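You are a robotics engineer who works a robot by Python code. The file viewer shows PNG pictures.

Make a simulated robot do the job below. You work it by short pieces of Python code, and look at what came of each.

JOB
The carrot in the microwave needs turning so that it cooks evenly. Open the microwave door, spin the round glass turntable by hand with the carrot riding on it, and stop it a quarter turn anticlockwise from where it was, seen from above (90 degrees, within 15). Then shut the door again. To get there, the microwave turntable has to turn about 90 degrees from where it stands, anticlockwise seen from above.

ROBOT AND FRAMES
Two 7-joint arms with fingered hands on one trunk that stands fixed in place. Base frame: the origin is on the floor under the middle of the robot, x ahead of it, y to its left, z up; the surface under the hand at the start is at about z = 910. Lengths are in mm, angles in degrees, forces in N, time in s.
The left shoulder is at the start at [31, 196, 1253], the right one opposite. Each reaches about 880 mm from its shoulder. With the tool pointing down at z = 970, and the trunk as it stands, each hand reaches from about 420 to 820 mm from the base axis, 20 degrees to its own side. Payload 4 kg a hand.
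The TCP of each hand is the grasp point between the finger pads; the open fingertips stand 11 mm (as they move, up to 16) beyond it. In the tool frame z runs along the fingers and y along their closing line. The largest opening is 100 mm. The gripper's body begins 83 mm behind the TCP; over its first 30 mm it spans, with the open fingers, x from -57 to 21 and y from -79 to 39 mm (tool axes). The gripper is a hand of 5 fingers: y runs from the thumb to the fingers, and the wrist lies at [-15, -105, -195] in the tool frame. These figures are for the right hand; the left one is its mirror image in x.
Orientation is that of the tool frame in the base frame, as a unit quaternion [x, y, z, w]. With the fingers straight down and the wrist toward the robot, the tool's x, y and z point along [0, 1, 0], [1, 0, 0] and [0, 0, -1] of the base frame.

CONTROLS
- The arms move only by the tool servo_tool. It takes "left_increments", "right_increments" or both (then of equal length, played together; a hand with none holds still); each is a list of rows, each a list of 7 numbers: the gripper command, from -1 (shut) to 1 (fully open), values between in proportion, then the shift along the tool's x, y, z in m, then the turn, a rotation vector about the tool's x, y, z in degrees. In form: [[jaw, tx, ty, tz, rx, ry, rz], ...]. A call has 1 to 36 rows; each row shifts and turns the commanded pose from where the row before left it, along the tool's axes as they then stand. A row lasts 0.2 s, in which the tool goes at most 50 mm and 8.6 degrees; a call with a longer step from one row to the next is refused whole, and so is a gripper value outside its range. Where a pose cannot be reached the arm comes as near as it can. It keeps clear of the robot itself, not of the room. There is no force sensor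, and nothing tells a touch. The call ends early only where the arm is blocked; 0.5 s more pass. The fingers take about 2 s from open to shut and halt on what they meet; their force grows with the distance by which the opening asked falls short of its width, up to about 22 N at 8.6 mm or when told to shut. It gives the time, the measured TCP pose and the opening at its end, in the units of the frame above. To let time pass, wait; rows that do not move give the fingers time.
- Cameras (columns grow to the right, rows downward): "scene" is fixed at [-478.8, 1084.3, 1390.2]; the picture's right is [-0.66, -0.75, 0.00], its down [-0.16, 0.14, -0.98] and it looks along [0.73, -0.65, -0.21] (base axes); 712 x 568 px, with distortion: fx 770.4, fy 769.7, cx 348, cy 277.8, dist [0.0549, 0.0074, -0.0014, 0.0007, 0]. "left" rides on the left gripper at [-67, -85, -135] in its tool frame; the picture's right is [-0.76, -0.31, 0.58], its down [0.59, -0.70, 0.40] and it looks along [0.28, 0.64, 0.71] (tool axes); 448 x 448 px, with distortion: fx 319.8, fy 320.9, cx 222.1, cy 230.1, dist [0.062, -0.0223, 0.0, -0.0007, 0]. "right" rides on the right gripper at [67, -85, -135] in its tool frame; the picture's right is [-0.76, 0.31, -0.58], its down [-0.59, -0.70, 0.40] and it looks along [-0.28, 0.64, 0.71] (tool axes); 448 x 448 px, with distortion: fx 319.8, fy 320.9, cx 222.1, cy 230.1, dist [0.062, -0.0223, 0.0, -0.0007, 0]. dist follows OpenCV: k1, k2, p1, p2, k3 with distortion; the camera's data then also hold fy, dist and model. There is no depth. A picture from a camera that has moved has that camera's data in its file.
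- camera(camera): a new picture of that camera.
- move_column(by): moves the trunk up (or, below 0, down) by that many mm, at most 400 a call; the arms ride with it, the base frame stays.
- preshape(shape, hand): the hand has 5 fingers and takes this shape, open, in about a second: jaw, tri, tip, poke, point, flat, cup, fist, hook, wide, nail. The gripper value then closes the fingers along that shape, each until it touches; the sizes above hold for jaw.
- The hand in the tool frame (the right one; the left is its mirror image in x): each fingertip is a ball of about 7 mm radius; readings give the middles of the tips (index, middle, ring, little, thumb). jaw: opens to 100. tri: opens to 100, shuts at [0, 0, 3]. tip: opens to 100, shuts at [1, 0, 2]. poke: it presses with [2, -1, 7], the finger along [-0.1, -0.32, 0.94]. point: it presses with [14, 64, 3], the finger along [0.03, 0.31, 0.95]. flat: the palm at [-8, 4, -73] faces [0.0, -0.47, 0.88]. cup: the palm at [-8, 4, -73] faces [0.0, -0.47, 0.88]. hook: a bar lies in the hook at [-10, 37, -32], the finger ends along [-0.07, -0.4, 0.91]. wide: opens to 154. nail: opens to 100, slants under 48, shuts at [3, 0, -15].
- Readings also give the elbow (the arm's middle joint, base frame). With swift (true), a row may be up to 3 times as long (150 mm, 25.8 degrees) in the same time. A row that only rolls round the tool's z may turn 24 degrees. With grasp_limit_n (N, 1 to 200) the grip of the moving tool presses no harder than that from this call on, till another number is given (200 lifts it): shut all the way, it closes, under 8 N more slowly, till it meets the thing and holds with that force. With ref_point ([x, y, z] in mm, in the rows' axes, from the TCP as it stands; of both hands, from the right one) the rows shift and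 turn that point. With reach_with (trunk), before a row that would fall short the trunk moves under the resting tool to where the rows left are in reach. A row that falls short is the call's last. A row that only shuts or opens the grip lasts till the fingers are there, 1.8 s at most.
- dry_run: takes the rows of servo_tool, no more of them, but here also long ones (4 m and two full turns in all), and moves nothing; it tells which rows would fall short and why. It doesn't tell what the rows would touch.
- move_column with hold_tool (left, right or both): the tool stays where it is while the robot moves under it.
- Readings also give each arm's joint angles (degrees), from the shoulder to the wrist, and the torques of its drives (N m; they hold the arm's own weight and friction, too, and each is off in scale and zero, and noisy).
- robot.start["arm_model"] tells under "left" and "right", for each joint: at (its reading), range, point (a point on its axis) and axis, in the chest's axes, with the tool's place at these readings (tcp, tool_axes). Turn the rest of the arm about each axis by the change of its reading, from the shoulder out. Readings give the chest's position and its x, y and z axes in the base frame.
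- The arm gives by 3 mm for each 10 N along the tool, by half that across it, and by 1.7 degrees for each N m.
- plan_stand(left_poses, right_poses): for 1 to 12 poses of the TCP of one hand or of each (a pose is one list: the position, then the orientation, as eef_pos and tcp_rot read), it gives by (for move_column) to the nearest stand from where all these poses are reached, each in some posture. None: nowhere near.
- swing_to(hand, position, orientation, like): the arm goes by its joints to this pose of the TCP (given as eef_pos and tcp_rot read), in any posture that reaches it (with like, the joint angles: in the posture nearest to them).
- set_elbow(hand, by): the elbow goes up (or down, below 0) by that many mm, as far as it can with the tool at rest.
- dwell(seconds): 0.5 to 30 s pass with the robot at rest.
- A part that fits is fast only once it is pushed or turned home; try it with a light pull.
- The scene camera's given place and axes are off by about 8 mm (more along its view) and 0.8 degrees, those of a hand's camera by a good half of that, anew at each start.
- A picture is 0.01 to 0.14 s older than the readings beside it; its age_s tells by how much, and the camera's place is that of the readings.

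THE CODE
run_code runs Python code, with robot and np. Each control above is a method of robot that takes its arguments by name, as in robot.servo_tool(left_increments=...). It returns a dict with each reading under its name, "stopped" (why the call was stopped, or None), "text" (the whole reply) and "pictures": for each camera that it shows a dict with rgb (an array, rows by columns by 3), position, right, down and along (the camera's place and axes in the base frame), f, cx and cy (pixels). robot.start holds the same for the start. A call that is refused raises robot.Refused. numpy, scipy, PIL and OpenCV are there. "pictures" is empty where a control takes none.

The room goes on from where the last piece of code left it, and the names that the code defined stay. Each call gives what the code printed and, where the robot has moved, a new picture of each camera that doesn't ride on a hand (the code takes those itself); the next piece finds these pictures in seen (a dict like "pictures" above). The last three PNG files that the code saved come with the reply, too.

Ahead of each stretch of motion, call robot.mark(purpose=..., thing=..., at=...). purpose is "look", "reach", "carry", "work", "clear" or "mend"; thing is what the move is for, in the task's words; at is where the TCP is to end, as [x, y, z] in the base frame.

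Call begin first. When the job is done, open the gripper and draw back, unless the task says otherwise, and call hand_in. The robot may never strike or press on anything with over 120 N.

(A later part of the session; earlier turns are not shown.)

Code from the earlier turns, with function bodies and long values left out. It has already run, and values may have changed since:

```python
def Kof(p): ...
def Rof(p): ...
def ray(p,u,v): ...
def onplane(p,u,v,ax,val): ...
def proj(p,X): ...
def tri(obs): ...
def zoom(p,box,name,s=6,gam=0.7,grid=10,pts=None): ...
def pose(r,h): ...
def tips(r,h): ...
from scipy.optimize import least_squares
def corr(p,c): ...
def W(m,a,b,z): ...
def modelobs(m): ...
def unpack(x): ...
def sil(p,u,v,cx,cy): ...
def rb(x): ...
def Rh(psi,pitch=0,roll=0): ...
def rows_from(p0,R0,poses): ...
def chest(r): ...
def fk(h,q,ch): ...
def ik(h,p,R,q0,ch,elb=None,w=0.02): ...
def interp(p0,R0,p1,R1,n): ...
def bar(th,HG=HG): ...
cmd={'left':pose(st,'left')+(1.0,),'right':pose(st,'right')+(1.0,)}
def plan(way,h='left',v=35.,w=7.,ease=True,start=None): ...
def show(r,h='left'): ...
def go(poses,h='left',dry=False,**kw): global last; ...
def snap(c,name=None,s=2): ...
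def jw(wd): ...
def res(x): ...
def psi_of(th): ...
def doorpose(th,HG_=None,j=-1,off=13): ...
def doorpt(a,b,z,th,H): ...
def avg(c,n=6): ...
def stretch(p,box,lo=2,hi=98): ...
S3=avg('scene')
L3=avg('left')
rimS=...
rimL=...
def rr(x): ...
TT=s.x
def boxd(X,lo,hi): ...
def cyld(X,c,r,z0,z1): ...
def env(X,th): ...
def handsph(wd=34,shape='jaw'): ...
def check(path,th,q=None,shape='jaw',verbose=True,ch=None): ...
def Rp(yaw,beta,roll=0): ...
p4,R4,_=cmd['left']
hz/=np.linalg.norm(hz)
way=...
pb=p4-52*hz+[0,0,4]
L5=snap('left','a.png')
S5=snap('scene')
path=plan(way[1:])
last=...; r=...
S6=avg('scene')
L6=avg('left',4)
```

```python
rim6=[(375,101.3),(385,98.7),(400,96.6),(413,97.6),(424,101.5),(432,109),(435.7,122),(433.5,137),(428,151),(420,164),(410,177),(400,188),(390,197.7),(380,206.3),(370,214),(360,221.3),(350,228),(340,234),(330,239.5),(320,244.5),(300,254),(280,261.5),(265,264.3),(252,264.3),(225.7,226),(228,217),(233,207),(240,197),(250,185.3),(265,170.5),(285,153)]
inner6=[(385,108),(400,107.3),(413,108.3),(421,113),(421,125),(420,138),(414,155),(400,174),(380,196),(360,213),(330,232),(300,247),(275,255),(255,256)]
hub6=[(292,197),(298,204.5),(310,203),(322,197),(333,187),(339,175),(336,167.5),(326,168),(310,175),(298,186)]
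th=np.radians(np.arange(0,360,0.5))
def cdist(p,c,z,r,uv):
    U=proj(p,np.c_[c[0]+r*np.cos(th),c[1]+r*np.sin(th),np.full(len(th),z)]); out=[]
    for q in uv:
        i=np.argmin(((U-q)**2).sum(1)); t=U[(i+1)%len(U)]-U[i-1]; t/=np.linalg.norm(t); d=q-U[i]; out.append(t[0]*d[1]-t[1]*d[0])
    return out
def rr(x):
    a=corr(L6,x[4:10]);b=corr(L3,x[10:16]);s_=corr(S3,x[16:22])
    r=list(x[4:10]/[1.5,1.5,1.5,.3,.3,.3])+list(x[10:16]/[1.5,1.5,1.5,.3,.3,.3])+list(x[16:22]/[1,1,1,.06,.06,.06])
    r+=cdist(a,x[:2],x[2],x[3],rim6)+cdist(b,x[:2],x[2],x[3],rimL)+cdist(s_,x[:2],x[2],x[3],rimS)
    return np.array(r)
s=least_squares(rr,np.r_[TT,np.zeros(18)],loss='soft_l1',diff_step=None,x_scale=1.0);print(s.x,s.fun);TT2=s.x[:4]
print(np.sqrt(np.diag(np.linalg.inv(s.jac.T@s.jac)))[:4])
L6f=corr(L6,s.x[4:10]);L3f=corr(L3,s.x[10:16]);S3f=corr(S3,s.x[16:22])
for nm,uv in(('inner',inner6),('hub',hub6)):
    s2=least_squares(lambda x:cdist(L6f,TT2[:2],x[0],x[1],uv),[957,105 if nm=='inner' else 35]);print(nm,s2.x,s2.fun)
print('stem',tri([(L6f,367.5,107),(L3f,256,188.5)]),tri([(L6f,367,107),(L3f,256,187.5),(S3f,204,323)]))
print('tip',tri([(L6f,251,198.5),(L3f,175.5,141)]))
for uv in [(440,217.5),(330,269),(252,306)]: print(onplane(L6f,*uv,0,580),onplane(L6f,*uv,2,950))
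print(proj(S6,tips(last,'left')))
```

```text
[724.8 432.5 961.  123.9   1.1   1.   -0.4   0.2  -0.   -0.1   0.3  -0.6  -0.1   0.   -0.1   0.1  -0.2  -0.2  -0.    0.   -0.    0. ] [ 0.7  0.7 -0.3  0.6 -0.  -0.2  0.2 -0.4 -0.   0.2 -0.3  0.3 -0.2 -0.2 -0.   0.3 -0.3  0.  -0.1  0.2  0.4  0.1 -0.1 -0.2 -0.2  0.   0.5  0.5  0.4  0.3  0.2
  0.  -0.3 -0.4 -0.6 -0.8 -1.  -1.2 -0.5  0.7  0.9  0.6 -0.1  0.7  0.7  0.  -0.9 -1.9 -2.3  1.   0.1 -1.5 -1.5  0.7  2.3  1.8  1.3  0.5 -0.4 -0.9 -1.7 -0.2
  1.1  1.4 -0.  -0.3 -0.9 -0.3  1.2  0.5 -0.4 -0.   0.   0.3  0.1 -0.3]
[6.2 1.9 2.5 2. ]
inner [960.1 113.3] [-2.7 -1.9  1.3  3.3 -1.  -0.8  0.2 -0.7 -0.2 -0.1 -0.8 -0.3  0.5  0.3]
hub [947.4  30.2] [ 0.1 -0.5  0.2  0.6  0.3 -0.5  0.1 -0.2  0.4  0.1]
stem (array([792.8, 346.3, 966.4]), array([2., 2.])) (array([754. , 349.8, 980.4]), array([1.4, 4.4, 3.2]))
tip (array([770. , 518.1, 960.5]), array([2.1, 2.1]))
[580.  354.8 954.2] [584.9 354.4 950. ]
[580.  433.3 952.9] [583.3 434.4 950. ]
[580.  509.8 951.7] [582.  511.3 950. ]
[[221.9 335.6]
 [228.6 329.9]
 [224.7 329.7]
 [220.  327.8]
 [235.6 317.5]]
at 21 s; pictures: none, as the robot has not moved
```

```python
tt=np.array([723.,432.]); tipt=np.array([-2.5,8.1,1.5]); RAD=92; A0=136
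def yaw_of(a): return 12-(a-A0)/90*22
def tpose(a,z,rad=None,j=1.0):
    R=Rp(yaw_of(a),19); c=np.r_[tt+(rad or RAD)*np.array([np.cos(np.radians(a)),np.sin(np.radians(a))]),z]
    return (c-R@tipt,R,j)
cmd['left']=(cmd['left'][0],cmd['left'][1],1.0)
e=tpose(A0,982)
path=plan([(np.array([600,486,1008.]),Rp(12,21),1.0),e],v=30)
q=check(path,87.5,shape='poke')
check([tpose(a,967) for a in range(A0,A0+96,15)],87.5,q,shape='poke')
go(path,dry=True)
robot.mark(purpose='reach',thing='microwave turntable',at=[float(a) for a in tpose(A0,967)[0]])
r=go(path)
L7=avg('left',3);S7=avg('scene')
zoom(L7,(0,0,448,448),'a.png',s=3,gam=1,grid=20)
zoom(stretch(S7,(150,305,212,370),0.5,99.5),(130,285,250,400),'b.png',s=8,gam=1,pts=proj(S7,tips(last,'left')))
print(tips(last,'left'))
```

```text
0 [ 518.  465. 1029.] [  2.  44.  20. 115.  34. -62.  16.] 0.0 elb [  61.  444. 1014.] [(57, 'door', 'knuck'), (63, 'roof', 'knuck'), (78, 'lwall', 'pip')]
1 [ 541.  471. 1025.] [  8.  45.  16. 110.  34. -62.  15.] 0.0 elb [  83.  445. 1019.] [(48, 'roof', 'knuck'), (52, 'door', 'knuck'), (59, 'lwall', 'pip')]
2 [ 567.  478. 1019.] [ 14.  45.  11. 103.  33. -61.  14.] 0.0 elb [ 108.  443. 1024.] [(42, 'lwall', 'pip'), (44, 'roof', 'knuck'), (46, 'door', 'knuck')]
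3 [ 593.  484. 1010.] [ 20.  44.   7.  96.  33. -60.  11.] 0.0 elb [ 133.  438. 1029.] [(34, 'lwall', 'knuck'), (45, 'door', 'palm'), (45, 'roof', 'palm')]
4 [ 618.  490. 1000.] [ 25.  43.   4.  89.  33. -58.   9.] 0.0 elb [ 157.  431. 1034.] [(28, 'lwall', 'knuck'), (36, 'roof', 'flange'), (41, 'floor', 'tip')]
5 [638. 494. 988.] [ 29.  41.   1.  83.  33. -56.   6.] 0.0 elb [ 176.  424. 1038.] [(24, 'lwall', 'knuck'), (29, 'floor', 'tip'), (31, 'roof', 'flange')]
6 [648. 497. 981.] [ 32.  41.  -0.  79.  33. -55.   5.] 0.0 elb [ 186.  419. 1040.] [(21, 'lwall', 'knuck'), (21, 'floor', 'tip'), (31, 'roof', 'flange')]
0 [648. 497. 966.] [ 31.  40.  -0.  78.  33. -53.   5.] 0.0 elb [ 184.  417. 1036.] [(6, 'floor', 'tip'), (21, 'lwall', 'knuck'), (37, 'roof', 'wrist')]
1 [634. 478. 966.] [ 27.  41.   1.  83.  36. -54.   3.] 0.0 elb [ 168.  422. 1030.] [(6, 'floor', 'tip'), (40, 'lwall', 'knuck'), (46, 'door', 'wrist')]
2 [625. 456. 966.] [ 25.  41.   0.  87.  38. -55.   2.] 0.0 elb [ 158.  424. 1027.] [(6, 'floor', 'tip'), (48, 'counter', 'tip'), (56, 'roof', 'flange')]
3 [623. 433. 966.] [ 24.  41.  -0.  89.  41. -55.   1.] 0.0 elb [ 156.  423. 1024.] [(6, 'floor', 'tip'), (48, 'counter', 'tip'), (57, 'roof', 'flange')]
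4 [627. 410. 966.] [ 25.  41.  -2.  89.  43. -55.  -2.] 0.0 elb [ 160.  419. 1023.] [(6, 'floor', 'tip'), (48, 'counter', 'tip'), (52, 'bottle', 'cam')]
5 [636. 388. 966.] [ 27.  40.  -4.  88.  45. -55.  -5.] 0.0 elb [ 171.  413. 1024.] [(6, 'floor', 'tip'), (43, 'bottle', 'cam'), (46, 'roof', 'wrist')]
6 [652. 370. 966.] [ 31.  38.  -7.  85.  47. -55.  -9.] 0.0 elb [ 188.  405. 1028.] [(6, 'floor', 'tip'), (29, 'roof', 'wrist'), (43, 'bottle', 'cam')]
7 every row is in reach
left fingertips at the last pose, as now bent (base frame): [[655.0, 494.0, 980.0], [630.0, 500.0, 1000.0], [619.0, 514.0, 1006.0], [614.0, 526.0, 1014.0], [639.0, 482.0, 1014.0]]
t 22.8 stopped None pos [647.4, 494.4, 979.7] w 0.0 elb [183.0, 422.4, 1040.9] 
 q [31.5, 41.6, -1.6, 79.4, 33.2, -54.6, 6.5] 
 tq [13.94, 10.4, 4.93, 5.92, -0.19, 0.92, -0.07] 
 tips [[-3.7, 2.1, -1.4], [9.2, -12.2, -32.1], [23.2, -16.5, -40.7], [34.0, -16.7, -48.8], [-6.0, -3.0, -39.2]] chest [11.7, 0.0, 1252.3]
 err [-0.9 -2.3 -1.1] [ 0.1 -0.1 -0.1]
[[ 649.7  491.1  981.7]
 [ 624.   498.8 1006.1]
 [ 614.3  511.1 1012.8]
 [ 609.3  521.1 1020.4]
 [ 633.3  485.3 1015.8]]
at 23 s; pictures: scene, a.png, b.png
```

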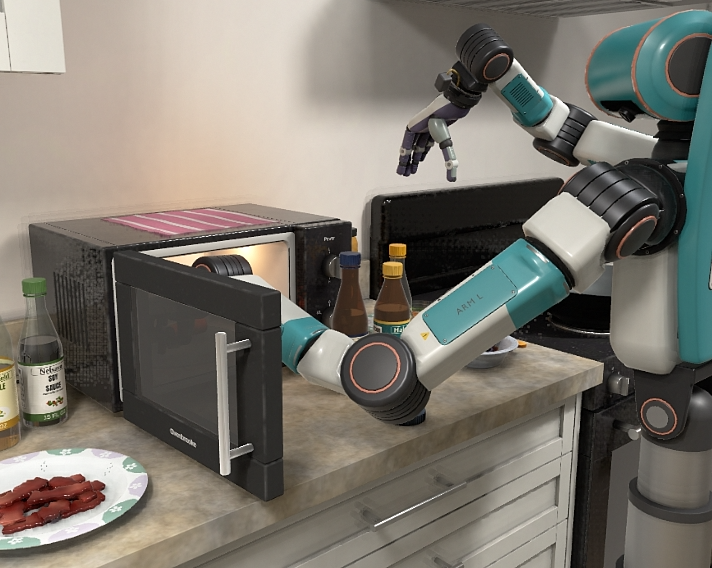

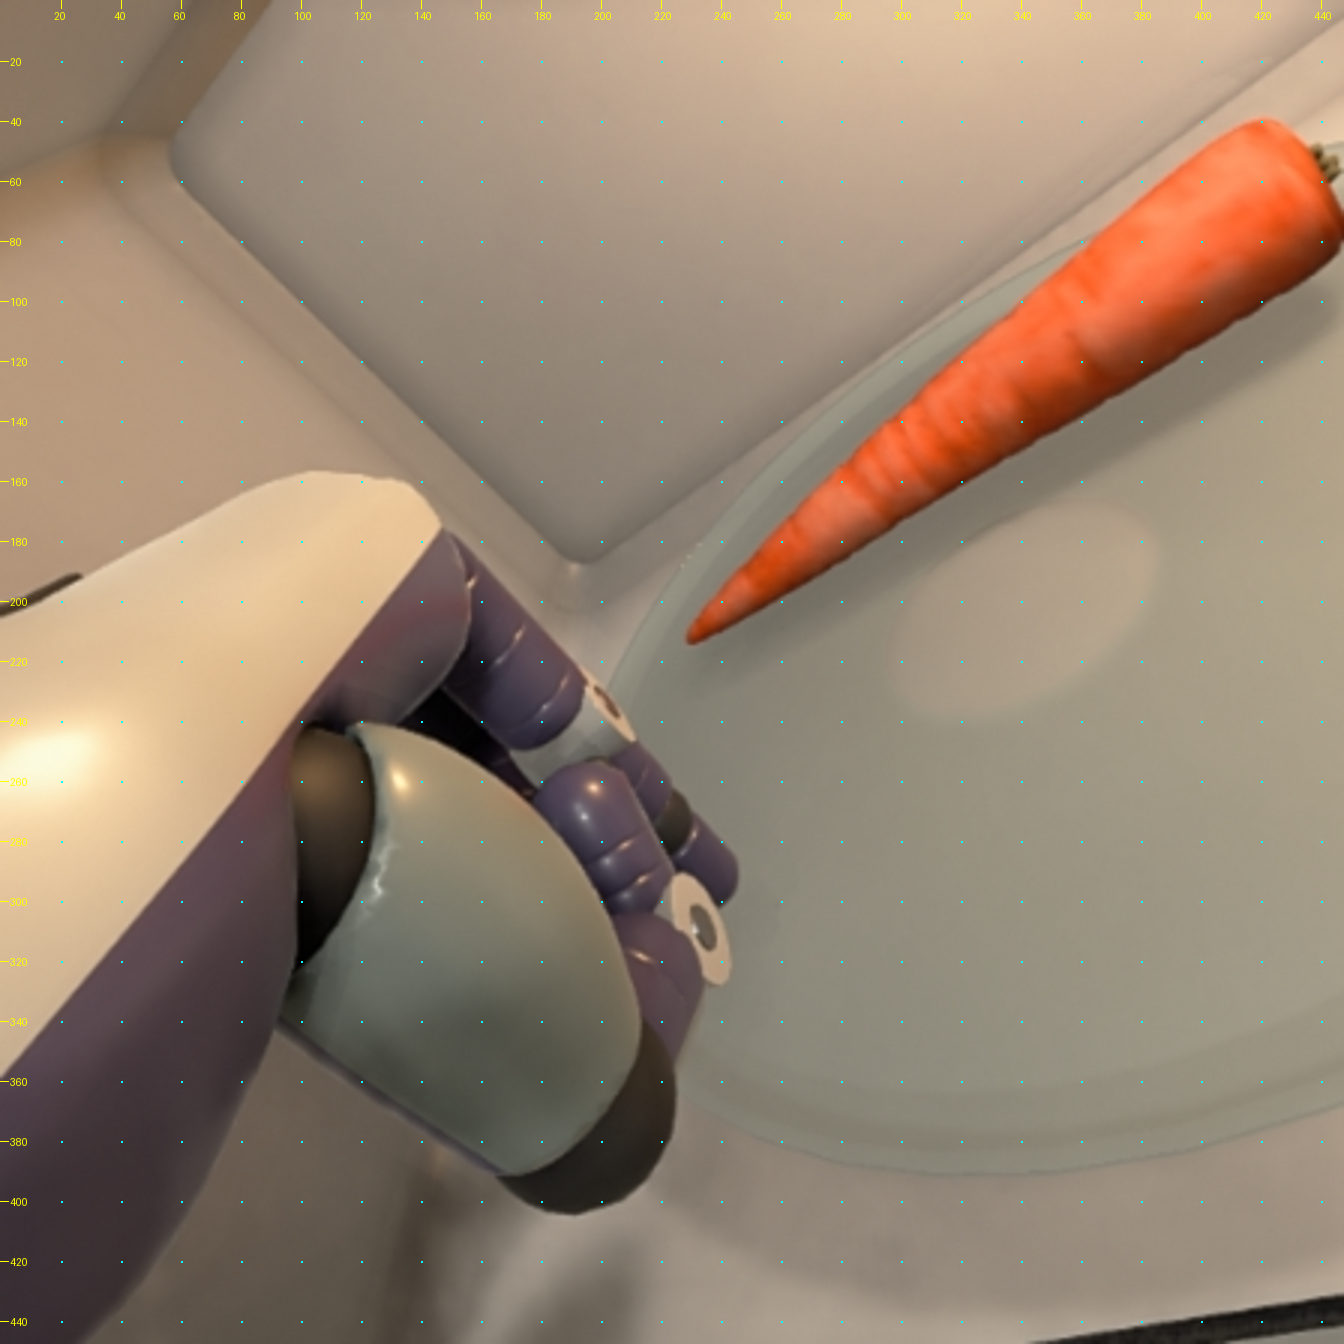

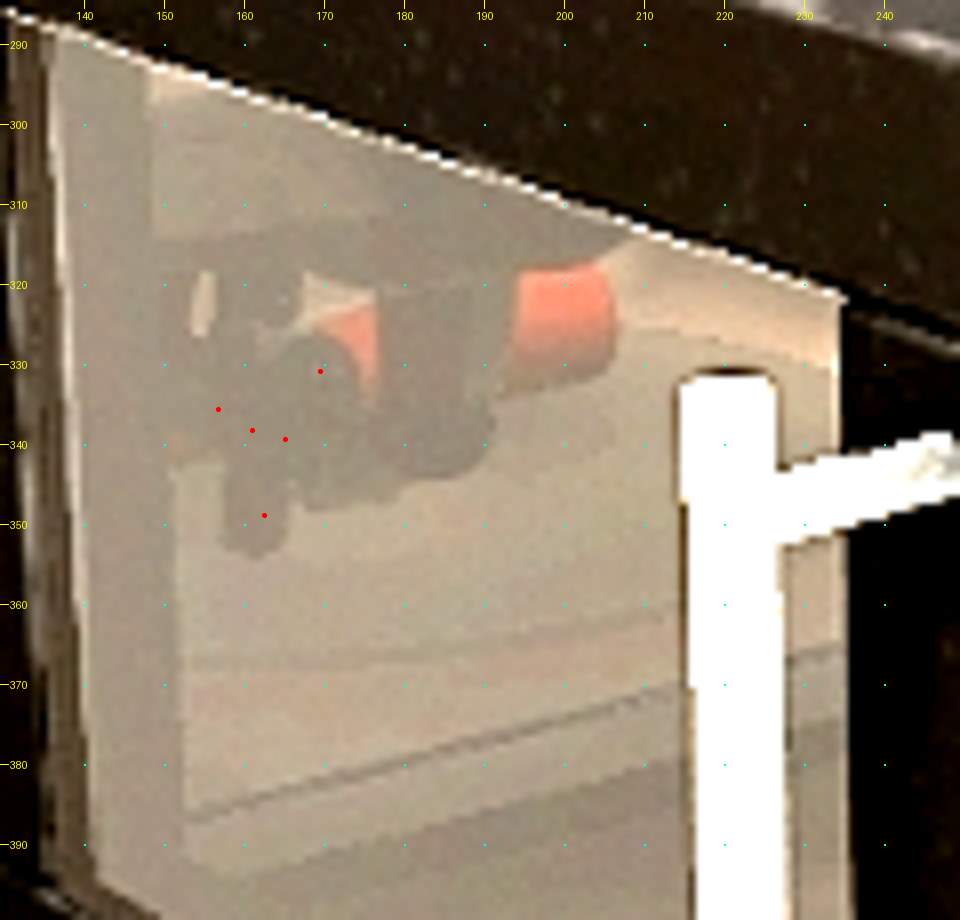

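```python
rim7=[(203,223),(212,206),(225,189.5),(240,171.5),(260,152),(280,134),(300,119),(330,97.5),(360,80),(230,369),(245,377),(265,384),(290,389),(320,391),(350,389.7),(380,386),(410,379),(440,370)]
hub7=[(296,222),(300,233),(318,239),(340,235),(360,225),(378,207),(385,188),(381,174),(364,167),(340,171),(320,182),(303,201)]
def rr(x):
    a=corr(L6,x[4:10]);b=corr(L3,x[10:16]);s_=corr(S3,x[16:22]);d=corr(L7,x[22:28]); cm=x[30:36]
    a,b,d=[corr(k,cm) for k in (a,b,d)]
    sg=[1,1,1,.2,.2,.2]
    r=list(x[4:10]/sg)+list(x[10:16]/sg)+list(x[16:22]/[1,1,1,.06,.06,.06])+list(x[22:28]/sg)+list(cm/[1.5,1.5,1.5,.3,.3,.3])
    r+=cdist(a,x[:2],x[2],x[3],rim6)+cdist(b,x[:2],x[2],x[3],rimL)+cdist(s_,x[:2],x[2],x[3],rimS)+cdist(d,x[:2],x[2],x[3],rim7)
    r+=cdist(a,x[:2],x[28],x[29],hub6)+cdist(d,x[:2],x[28],x[29],hub7)
    for X,o in [(x[36:39],[(a,251,198.5),(b,175.5,141),(d,229.5,213.5)]),(x[39:42],[(a,369.5,105),(d,441.5,53.5)])]:
        for c,u,v in o: r+=list(proj(c,X)[0]-[u,v])
    return np.array(r)
s=least_squares(rr,np.r_[TT2,np.zeros(24),950,30,np.zeros(6),765,518,962,755,350,980],loss='soft_l1');print(s.x,s.fun);TT3=s.x[:4]
print(np.sqrt(np.diag(np.linalg.inv(s.jac.T@s.jac)))[:4])
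tip0,stem0=s.x[36:39],s.x[39:42]; cm=s.x[30:36]
L7f=corr(corr(L7,s.x[22:28]),cm)
print('carrot dir',np.degrees(np.arctan2(*(tip0-stem0)[1::-1])),np.linalg.norm(tip0-stem0))
for zz in (958,961,964):
    print(zz,[round(np.linalg.norm(onplane(L7f,u,v,2,zz)[:2]-TT3[:2]),1) for u,v in [(320,366),(320,376),(320,383),(400,350),(400,364),(400,372),(217,220),(255,171),(300,128)]])
```

```text
[715.6 433.7 964.1 121.3   0.4   2.4  -0.5  -0.   -0.   -0.    0.1  -0.3   0.1  -0.   -0.1   0.   -0.   -0.4   0.1   0.    0.    0.   -0.1  -0.4   0.4   0.1
  -0.   -0.1 950.8  30.1   1.1   0.6  -0.    0.1  -0.3  -0.2 757.8 516.6 962.6 749.3 348.8 981. ] [ 0.4  2.4 -0.5 -0.1 -0.1 -0.   0.1 -0.3  0.1 -0.1 -0.3  0.1 -0.  -0.4  0.1  0.5  0.   0.  -0.1 -0.4  0.4  0.5 -0.1 -0.5  0.7  0.4 -0.   0.4 -0.9 -0.7  0.1
  0.3  0.5  0.2 -0.1 -0.3 -0.3 -0.   0.5  0.5  0.4  0.4  0.3  0.  -0.3 -0.4 -0.6 -0.8 -1.1 -1.3 -0.7  0.5  0.6  0.2 -0.3  0.6  0.6  0.1 -0.8 -1.8 -2.2  0.8
 -0.  -1.4 -1.2  1.1  2.7  2.1  1.6  0.8 -0.2 -0.6 -1.4  0.   1.1  1.9  0.2 -0.2 -0.9 -0.5  0.8  0.2 -0.5 -0.1  0.1  0.4  0.3  0.1  1.2  1.8  0.3 -0.  -1.
 -1.  -1.4 -0.2  0.5  0.4  0.3 -0.1 -0.4 -0.6 -0.6  0.1  0.2  0.8 -0.5 -1.  -0.1  0.4  0.1 -0.8 -0.1 -0.3  0.2 -0.2 -0.3  0.7  0.1  0.   0.5  0.2 -0.5 -0.
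  0.3  0.7  0.6 -0.7  0.  -0.3 -0.4  1.9 -0.4 -0.2 -0.1 -0.3  0.   0.2]
[2.8 1.6 1.5 1.1]
carrot dir 87.10699719872812 169.0190836242483
958 [np.float64(108.9), np.float64(113.0), np.float64(115.8), np.float64(108.0), np.float64(112.8), np.float64(115.4), np.float64(113.9), np.float64(109.5), np.float64(115.3)]
961 [np.float64(110.2), np.float64(114.2), np.float64(117.0), np.float64(109.6), np.float64(114.3), np.float64(116.9), np.float64(108.8), np.float64(103.0), np.float64(108.4)]
964 [np.float64(111.5), np.float64(115.5), np.float64(118.1), np.float64(111.3), np.float64(115.8), np.float64(118.4), np.float64(103.7), np.float64(96.5), np.float64(101.4)]
at 23 s; pictures: none, as the robot has not moved
```

```python
tt=np.array([716.,433.5]); tipt=np.array([-3.7,2.1,-1.4]); RAD=90; A0=137
e=tpose(A0,965.5); print(e[0],cmd['left'][0])
p0=cmd['left'][0]
path=[(p0+(e[0]-p0)*t,e[1],1.0) for t in (0.35,0.65,0.87,1.0)]
robot.mark(purpose='reach',thing='microwave turntable',at=[float(a) for a in e[0]])
r=go(path)
print(tips(last,'left')[0])
L8=avg('left',2);S8=avg('scene')
zoom(L8,(0,0,448,448),'a.png',s=2,gam=1,grid=20)
zoom(stretch(S8,(150,305,212,370),0.5,99.5),(130,285,250,400),'b.png',s=8,gam=1,pts=proj(S8,tips(last,'left')))
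```

```text
[647.9 498.2 963.5] [648.3 496.7 980.8]
t 23.7 stopped None pos [648.3, 497.3, 967.7] w 0.0 elb [181.8, 419.2, 1038.9] 
 q [30.5, 41.1, -1.5, 78.2, 33.2, -52.2, 6.0] 
 tq [8.2, 9.13, 3.17, 2.43, -0.36, -0.51, -0.3] 
 tips [[-3.7, 2.1, -1.4], [9.2, -12.2, -32.1], [23.2, -16.5, -40.7], [34.0, -16.7, -48.8], [-6.0, -3.0, -39.2]] chest [10.6, 0.2, 1253.1]
 err [ 0.4 -0.9  4.2] [ 0.1 -0.4  0. ]
[650.6 494.  969.7]
at 24 s; pictures: scene, a.png, b.png
```

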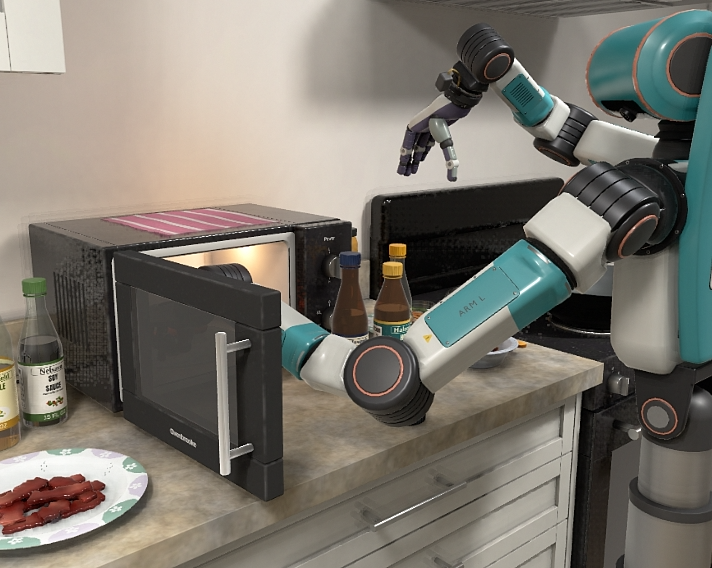

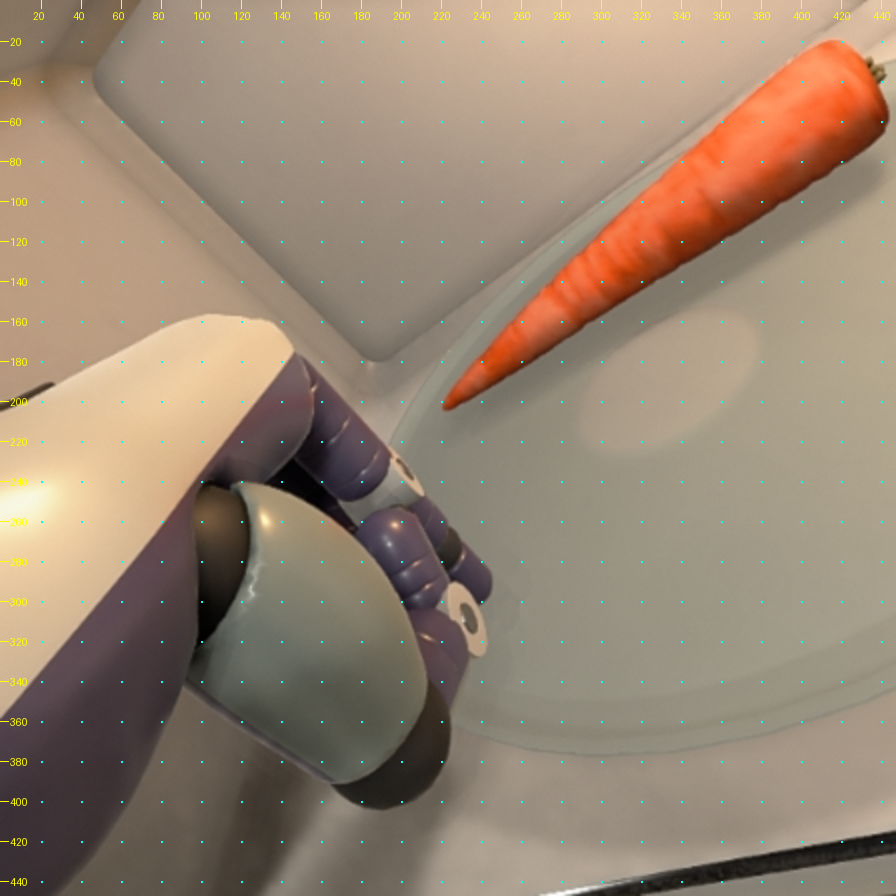

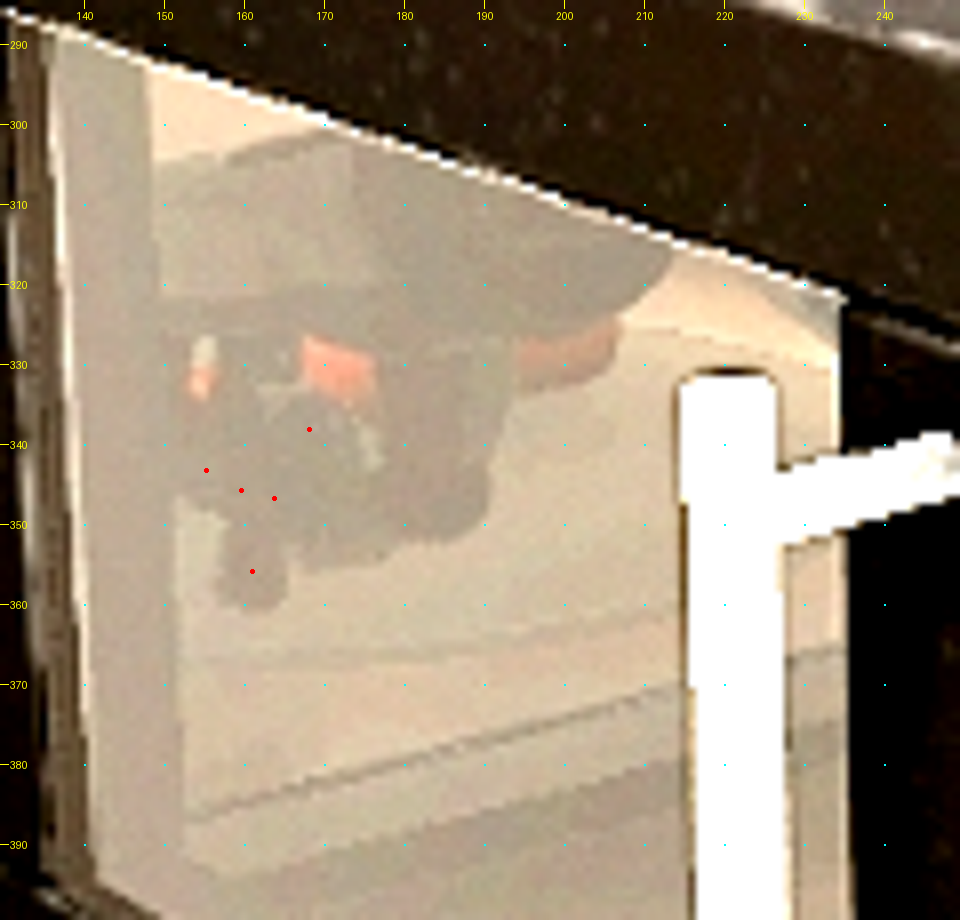

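```python
n=22; u=np.arange(1,n+1)/n; sm=(1-np.cos(np.pi*u))/2
path=[tpose(A0+91*k,965.5+0.5*min(1,k*5)) for k in sm]
robot.mark(purpose='work',thing='microwave turntable (a quarter turn anticlockwise)',at=[float(a) for a in path[-1][0]])
r=go(path)
tp=tips(last,'left')[0];print(tp,np.degrees(np.arctan2(*(tp[:2]-tt)[::-1]))%360)
L9=avg('left',2);S9=avg('scene')
zoom(L9,(0,0,448,448),'a.png',s=3,gam=1,grid=20)
zoom(stretch(S9,(150,305,212,370),0.5,99.5),(130,285,250,400),'b.png',s=8,gam=1,pts=proj(S9,tips(last,'left')))
```

```text
t 28.3 stopped None pos [654.5, 370.4, 967.7] w 0.0 elb [187.9, 410.2, 1034.6] 
 q [31.4, 39.5, -8.7, 84.1, 48.8, -53.1, -8.5] 
 tq [10.0, 7.08, 2.08, 3.33, 0.2, -0.59, -0.2] 
 tips [[-2.8, 2.4, -0.2], [9.2, -12.2, -32.1], [23.2, -16.5, -40.7], [34.0, -16.7, -48.8], [-6.0, -3.0, -39.2]] chest [11.0, 0.7, 1252.9]
 err [-0.4 -0.1  3.7] [-0.4 -0.5 -0. ]
[656.2 367.3 968.7] 227.907122103677
at 28 s; pictures: scene, a.png, b.png
```

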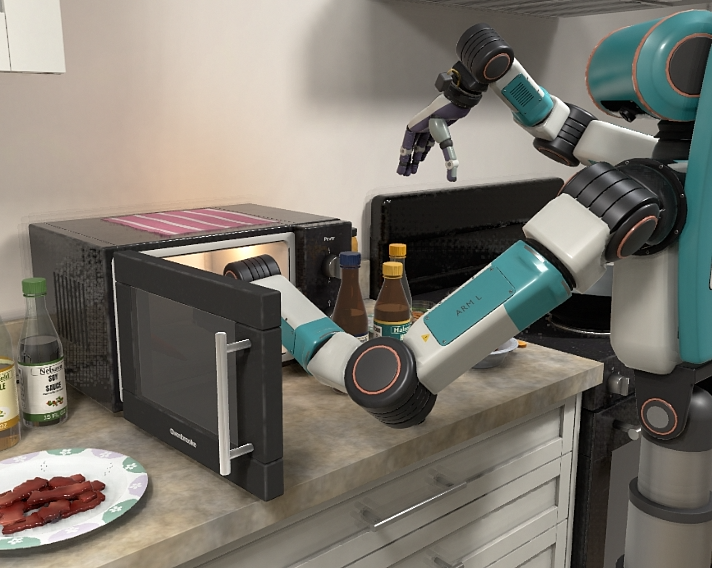

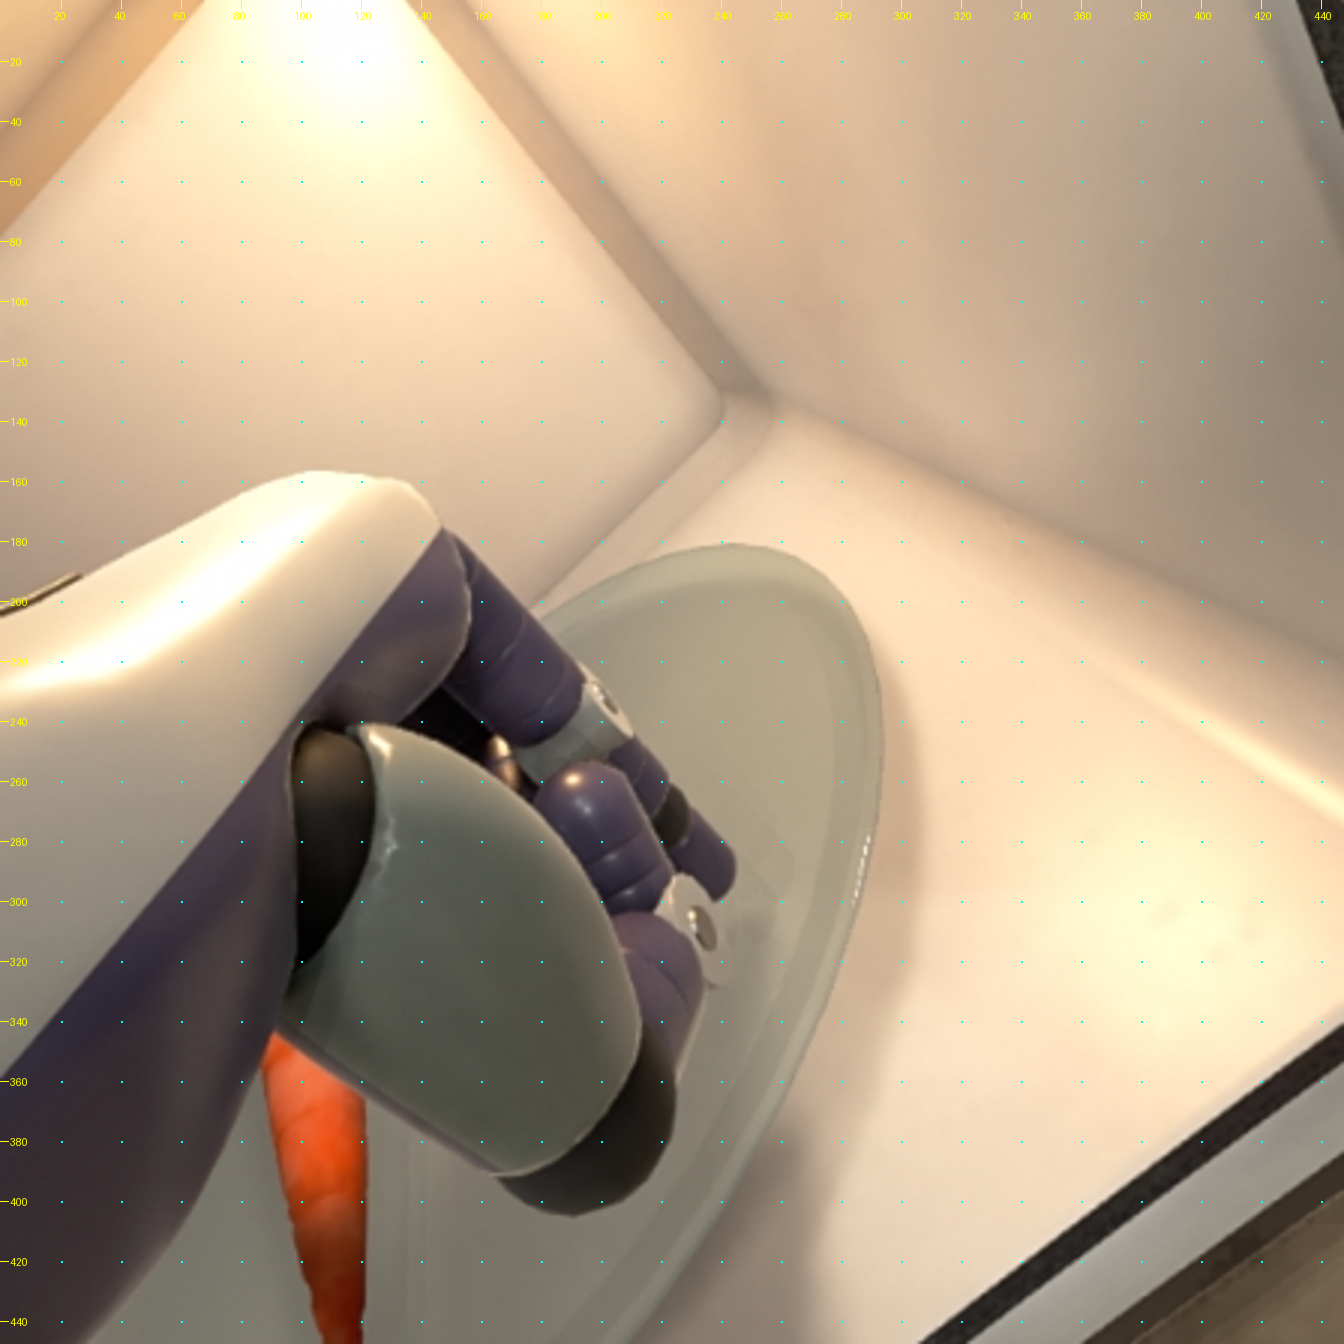

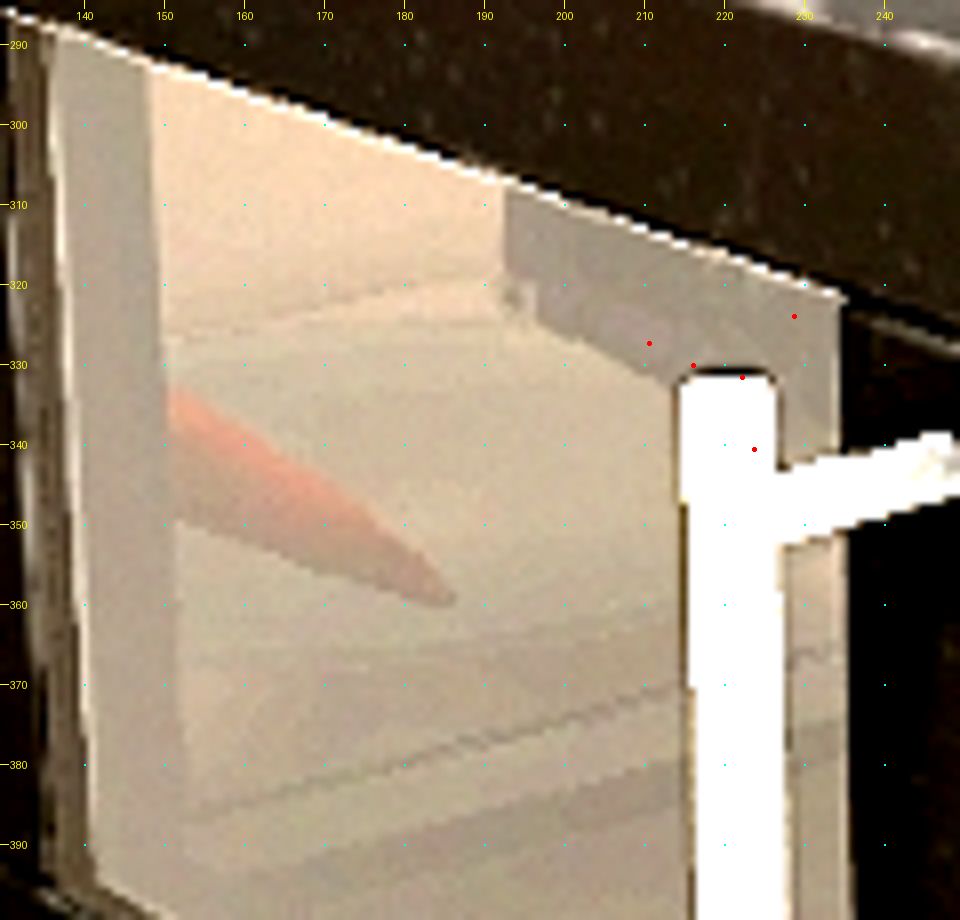

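```python
def rotz(X,a):
    c,s=np.cos(np.radians(a)),np.sin(np.radians(a));Y=np.array(X,float);Y[:2]=tt+np.array([[c,-s],[s,c]])@(Y[:2]-tt);return Y
for z in (961,962.6,965):
    X=onplane(S9,186,359.6,2,z);print(z,X,np.linalg.norm(X[:2]-tt),(np.degrees(np.arctan2(*(X[:2]-tt)[::-1])-np.arctan2(*(tip0[:2]-tt)[::-1])))%360)
print('r0',np.linalg.norm(tip0[:2]-tt))
L9f=corr(L9,cm)
for a in (80,85,90,95,100):
    pts=[rotz(tip0+(stem0-tip0)*k,a) for k in (0,.1,.25,.45)]
    print(a,proj(S9,pts).ravel(),proj(L9f,pts).ravel())
```

```text
961 [629.5 459.3 961. ] 90.27049273173326 100.06898006901794
962.6 [625.4 461.6 962.6] 94.88384820505625 99.44145722492671
965 [619.2 465.1 965. ] 101.82280241813558 98.606953577936
r0 92.96139046207612
80 [166.6 360.7 163.7 356.8 159.6 351.1 154.2 343.7] [ 83.3 459.7  89.8 424.8  97.9 381.1 106.4 334.9]
85 [171.6 360.5 167.8 356.8 162.3 351.2 155.2 344.1] [ 90.9 461.1  95.2 426.3 100.6 383.2 106.2 338. ]
90 [176.5 360.2 171.9 356.6 165.2 351.3 156.4 344.5] [ 99.5 460.9 101.5 426.7 103.9 384.6 106.3 340.9]
95 [181.5 359.7 176.1 356.3 168.1 351.3 157.8 344.9] [109.1 458.9 108.5 425.8 107.6 385.4 106.6 343.6]
100 [186.3 359.1 180.2 355.9 171.1 351.2 159.2 345.2] [119.7 455.1 116.2 423.7 111.8 385.4 107.3 345.9]
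at 28 s; pictures: none, as the robot has not moved
```

```python
def redness(p): a=p['rgb'].astype(float); return (a[...,0]-a[...,1])/(a[...,0]+a[...,1]+1)
def centers(p,box,axis,thr):
    m=redness(p)[box[1]:box[3],box[0]:box[2]];out=[]
    if axis=='row':
        for i in range(m.shape[0]):
            k=np.where(m[i]>thr)[0]
            if len(k)>2: out.append((box[0]+k.min()-.5,box[1]+i,box[0]+k.max()+.5,box[1]+i))
    else:
        for i in range(m.shape[1]):
            k=np.where(m[:,i]>thr)[0]
            if len(k)>1: out.append((box[0]+i,box[1]+k.min()-.5,box[0]+i,box[1]+k.max()+.5))
    return np.array(out)
def axisplane(p,E):
    D=[]
    for e in E:
        a=ray(p,e[0],e[1])[1];b=ray(p,e[2],e[3])[1];D.append((a+b)/np.linalg.norm(a+b))
    return np.linalg.svd(np.array(D))[2][-1]
E9=centers(L9,(70,366,135,448),'row',0.22);n1=axisplane(L9f,E9)
print(E9[::15])
slope=(stem0[2]-tip0[2])/169
def dir_from(n):
    f=lambda a: n@np.array([np.cos(a),np.sin(a),-slope])
    A=np.radians(np.arange(0,360,.05));v=np.array([f(a) for a in A]);return np.degrees(A[:-1][v[:-1]*v[1:]<0])
print('hand cam now',dir_from(n1))
E7=centers(L7,(235,20,410,215),'col',0.22);print('hand cam before',dir_from(axisplane(L7f,E7)))
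m=redness(S9)[325:365,150:190];print(np.percentile(m,[10,50,90,99]))
thr=(np.percentile(m,50)+np.percentile(m,95))/2
ES=centers(S9,(153,328,184,364),'col',thr*0.85);n2=axisplane(S9,ES);print('scene now',dir_from(n2))
d=np.cross(n1,n2);print('both',np.degrees(np.arctan2(d[1],d[0]))%180,d[2]/np.linalg.norm(d[:2]))
o,dd=ray(S9,186,359.6);t=(L9f['position']-o)@n1/(dd@n1);print('tip',o+t*dd)
rim9=[(185,199),(205,188.5),(225,183),(245,180.5),(262,184),(278,194),(289,213),(293.5,240),(292,268),(286,300),(275,337),(262,370),(245,405),(222,443)]
s9=least_squares(lambda x:cdist(L9f,x[:2],x[2],121.3,rim9),[716,433,964]);print(s9.x,s9.fun)
```

```text
[[ 88.5 366.  120.5 366. ]
 [ 90.5 381.  121.5 381. ]
 [ 93.5 396.  121.5 396. ]
 [ 97.5 411.  121.5 411. ]
 [101.5 426.  121.5 426. ]
 [104.5 441.  119.5 441. ]]
hand cam now [ 19.7 187.9]
hand cam before [ 86.2 290.9]
[0.  0.  0.  0.1]
scene now [184.3 348.2]
both 6.373601530295701 -0.13653826442263556
tip [624.2 462.3 963.1]
[704.1 435.7 973. ] [ 0.3  0.3 -1.  -0.6 -0.4  0.9  1.   0.3 -0.5 -0.8 -0.6 -0.2  0.4  0.4]
at 28 s; pictures: none, as the robot has not moved
```

```python
path=[tpose(A0+91-8.3*k,966) for k in (0.12,0.38,0.68,0.9,1.0)]
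robot.mark(purpose='work',thing='microwave turntable (settle it at a quarter turn)',at=[float(a) for a in path[-1][0]])
r=go(path)
L10=avg('left',2);S10=avg('scene');L10f=corr(L10,cm)
zoom(L10,(0,0,448,448),'a.png',s=2,gam=1,grid=20)
zoom(stretch(S10,(150,305,212,370),0.5,99.5),(130,285,250,400),'b.png',s=8,gam=1)
E9=centers(L10,(70,370,145,448),'row',0.22);n1=axisplane(L10f,E9);print('hand cam now',dir_from(n1))
ES=centers(S10,(153,328,176,364),'col',thr*0.85);n2=axisplane(S10,ES);print('scene now',dir_from(n2))
d=np.cross(n1,n2);print('both',np.degrees(np.arctan2(d[1],d[0]))%180,d[2]/np.linalg.norm(d[:2]))
```

```text
t 29.7 stopped None pos [645.4, 380.0, 968.8] w 0.0 elb [178.4, 416.0, 1034.4] 
 q [29.5, 40.5, -7.4, 86.0, 47.8, -53.5, -6.2] 
 tq [8.47, 7.8, 2.19, 3.16, 0.08, -0.82, -0.23] 
 tips [[-5.0, -5.1, -3.2], [9.2, -12.2, -32.1], [23.2, -16.5, -40.7], [34.0, -16.7, -48.8], [-6.0, -3.0, -39.2]] chest [10.9, 0.6, 1252.9]
 err [-0.4  0.1  4.8] [-0.3 -0.3 -0.4]
hand cam now [ 12.3 177.1]
scene now [174.2 343.2]
both 175.4107194630738 -0.1323302087901404
at 30 s; pictures: scene, a.png, b.png
```

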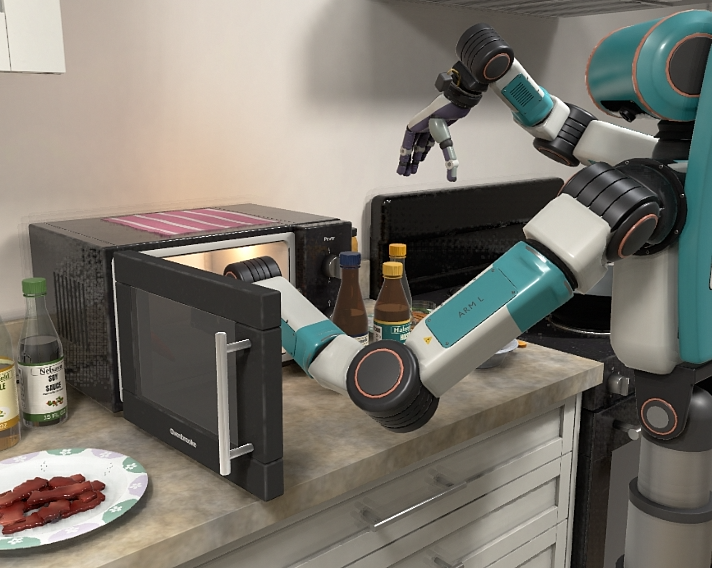

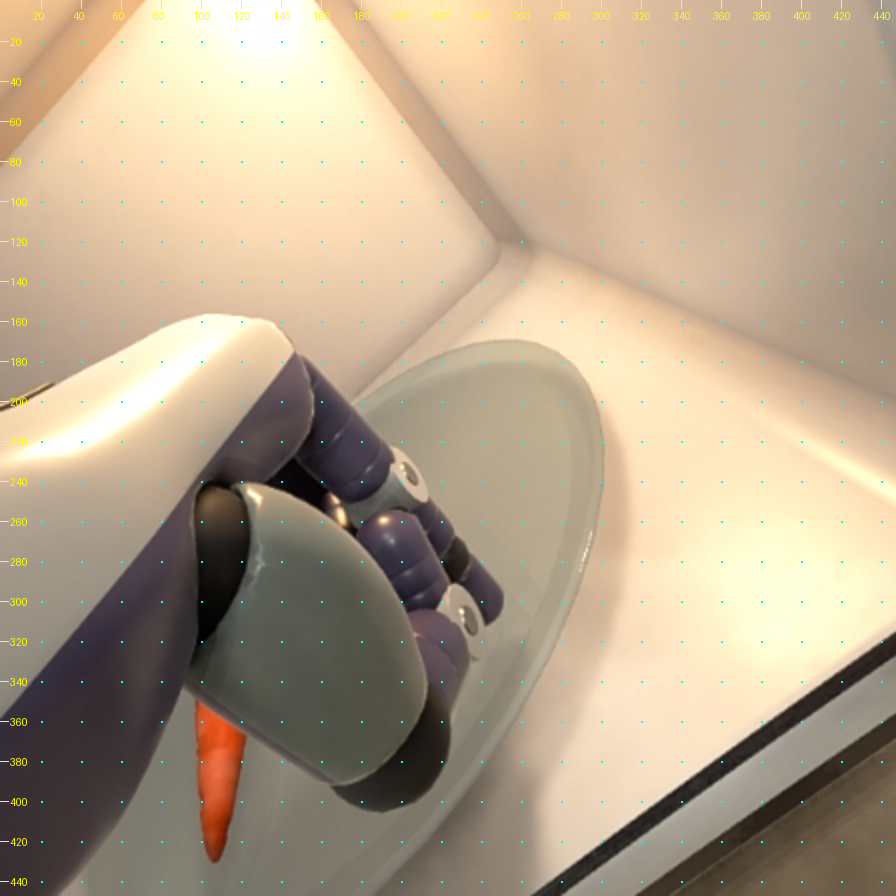

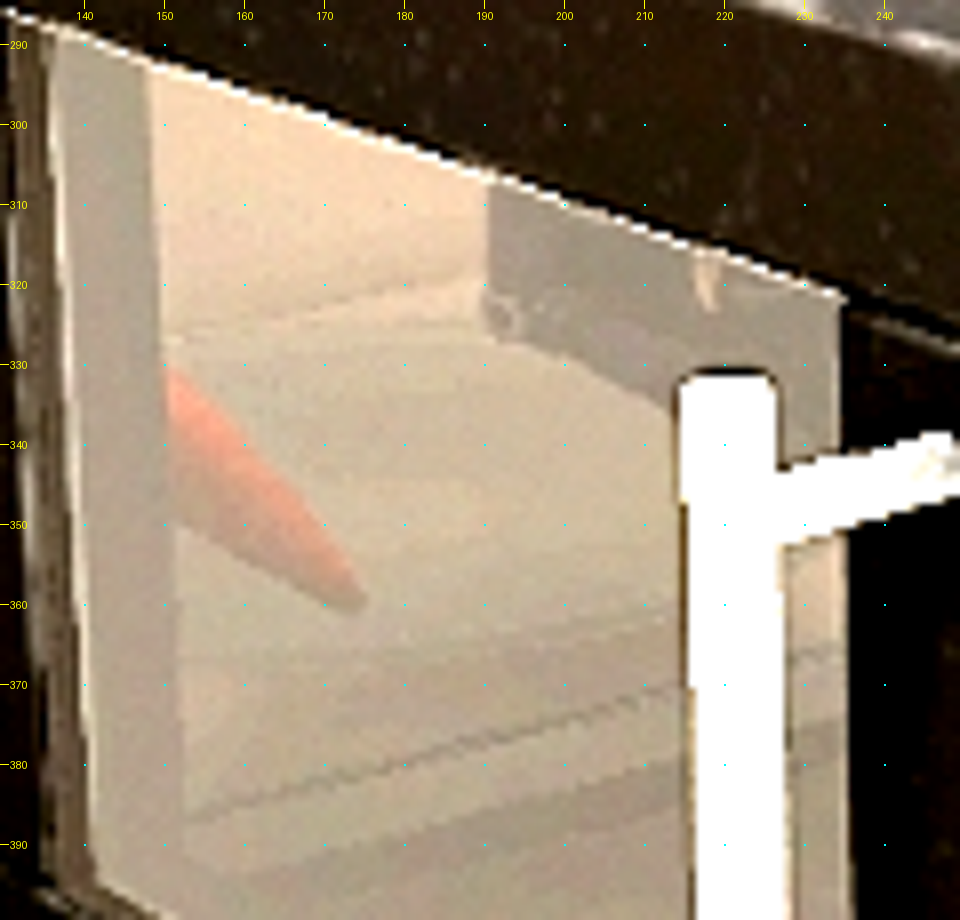

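```python
p0,R0,_=cmd['left']
path=[(p0+[0,0,dz],R0,1.0) for dz in (1.5,3,5,8,13)]
pup=p0+[0,0,13]
pout=np.array([500,445,1032.]);Rout=Rp(5,25)
path+=plan([(np.array([615,388,1003.]),Rp(-6,21),1.0),(pout,Rout,1.0)],v=32,start=(pup,R0,1.0))
check(path,87.5,shape='poke')
robot.mark(purpose='clear',thing='microwave turntable',at=[float(a) for a in pout])
r=go(path)
L11=avg('left',2);S11=avg('scene');L11f=corr(L11,cm)
zoom(L11,(180,60,448,300),'a.png',s=5,gam=1)
zoom(stretch(S11,(150,305,190,370),0.5,99.5),(130,285,250,400),'b.png',s=6,gam=1)
```

```text
0 [646. 380. 965.] [ 30.  40.  -8.  86.  47. -54.  -6.] 0.0 elb [ 180.  415. 1032.] [(6, 'floor', 'tip'), (36, 'roof', 'wrist'), (44, 'bottle', 'cam')]
1 [646. 380. 967.] [ 30.  40.  -8.  86.  47. -54.  -6.] 0.0 elb [ 180.  415. 1033.] [(8, 'floor', 'tip'), (35, 'roof', 'wrist'), (45, 'bottle', 'cam')]
2 [646. 380. 969.] [ 30.  40.  -8.  86.  47. -54.  -6.] 0.0 elb [ 180.  416. 1033.] [(10, 'floor', 'tip'), (35, 'roof', 'wrist'), (45, 'bottle', 'cam')]
3 [646. 380. 972.] [ 30.  40.  -8.  86.  47. -54.  -5.] 0.0 elb [ 181.  416. 1034.] [(13, 'floor', 'tip'), (34, 'roof', 'wrist'), (46, 'bottle', 'cam')]
4 [646. 380. 977.] [ 30.  41.  -8.  87.  47. -55.  -5.] 0.0 elb [ 182.  417. 1036.] [(18, 'floor', 'tip'), (32, 'roof', 'wrist'), (47, 'bottle', 'cam')]
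5 [636. 382. 987.] [ 29.  42.  -6.  90.  46. -56.  -3.] 0.0 elb [ 173.  423. 1035.] [(28, 'floor', 'tip'), (32, 'roof', 'flange'), (45, 'bottle', 'cam')]
6 [ 616.  388. 1003.] [ 24.  44.  -3.  96.  46. -57.   1.] 0.0 elb [ 153.  432. 1033.] [(35, 'roof', 'flange'), (43, 'floor', 'tip'), (44, 'bottle', 'cam')]
7 [ 591.  397. 1013.] [ 19.  45.   2. 102.  44. -58.   5.] 0.0 elb [ 130.  440. 1030.] [(43, 'bottle', 'cam'), (43, 'roof', 'palm'), (54, 'floor', 'tip')]
8 [ 565.  408. 1022.] [ 13.  46.   8. 108.  42. -59.   8.] 0.0 elb [ 105.  446. 1027.] [(41, 'roof', 'knuck'), (50, 'bottle', 'cam'), (64, 'floor', 'tip')]
9 [ 538.  423. 1029.] [  7.  46.  14. 113.  41. -60.  10.] 0.0 elb [  78.  448. 1022.] [(49, 'roof', 'knuck'), (66, 'bottle', 'cam'), (73, 'door', 'fore')]
10 [ 513.  437. 1032.] [  1.  45.  20. 116.  41. -60.  10.] 0.0 elb [  54.  447. 1017.] [(65, 'roof', 'knuck'), (70, 'door', 'wrist'), (85, 'bottle', 'cam')]
11 [ 500.  445. 1032.] [ -2.  44.  24. 118.  41. -60.  10.] 0.0 elb [  41.  445. 1014.] [(64, 'door', 'wrist'), (77, 'roof', 'knuck'), (97, 'bottle', 'cam')]
t 32.6 stopped None pos [499.3, 442.9, 1030.5] w 0.0 elb [37.9, 448.9, 1016.5] 
 q [-3.3, 45.3, 23.6, 118.4, 41.6, -59.3, 11.2] 
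 tq [6.98, 12.9, 5.3, 3.91, -0.21, 0.82, -0.11] 
 tips [[-2.0, 2.5, 1.0], [9.2, -12.2, -32.1], [23.2, -16.5, -40.7], [34.0, -16.7, -48.8], [-6.0, -3.0, -39.2]] chest [11.6, 0.2, 1252.0]
 err [-0.7 -2.1 -1.5] [-0.3 -0.  -0.1]
at 33 s; pictures: scene, a.png, b.png
```

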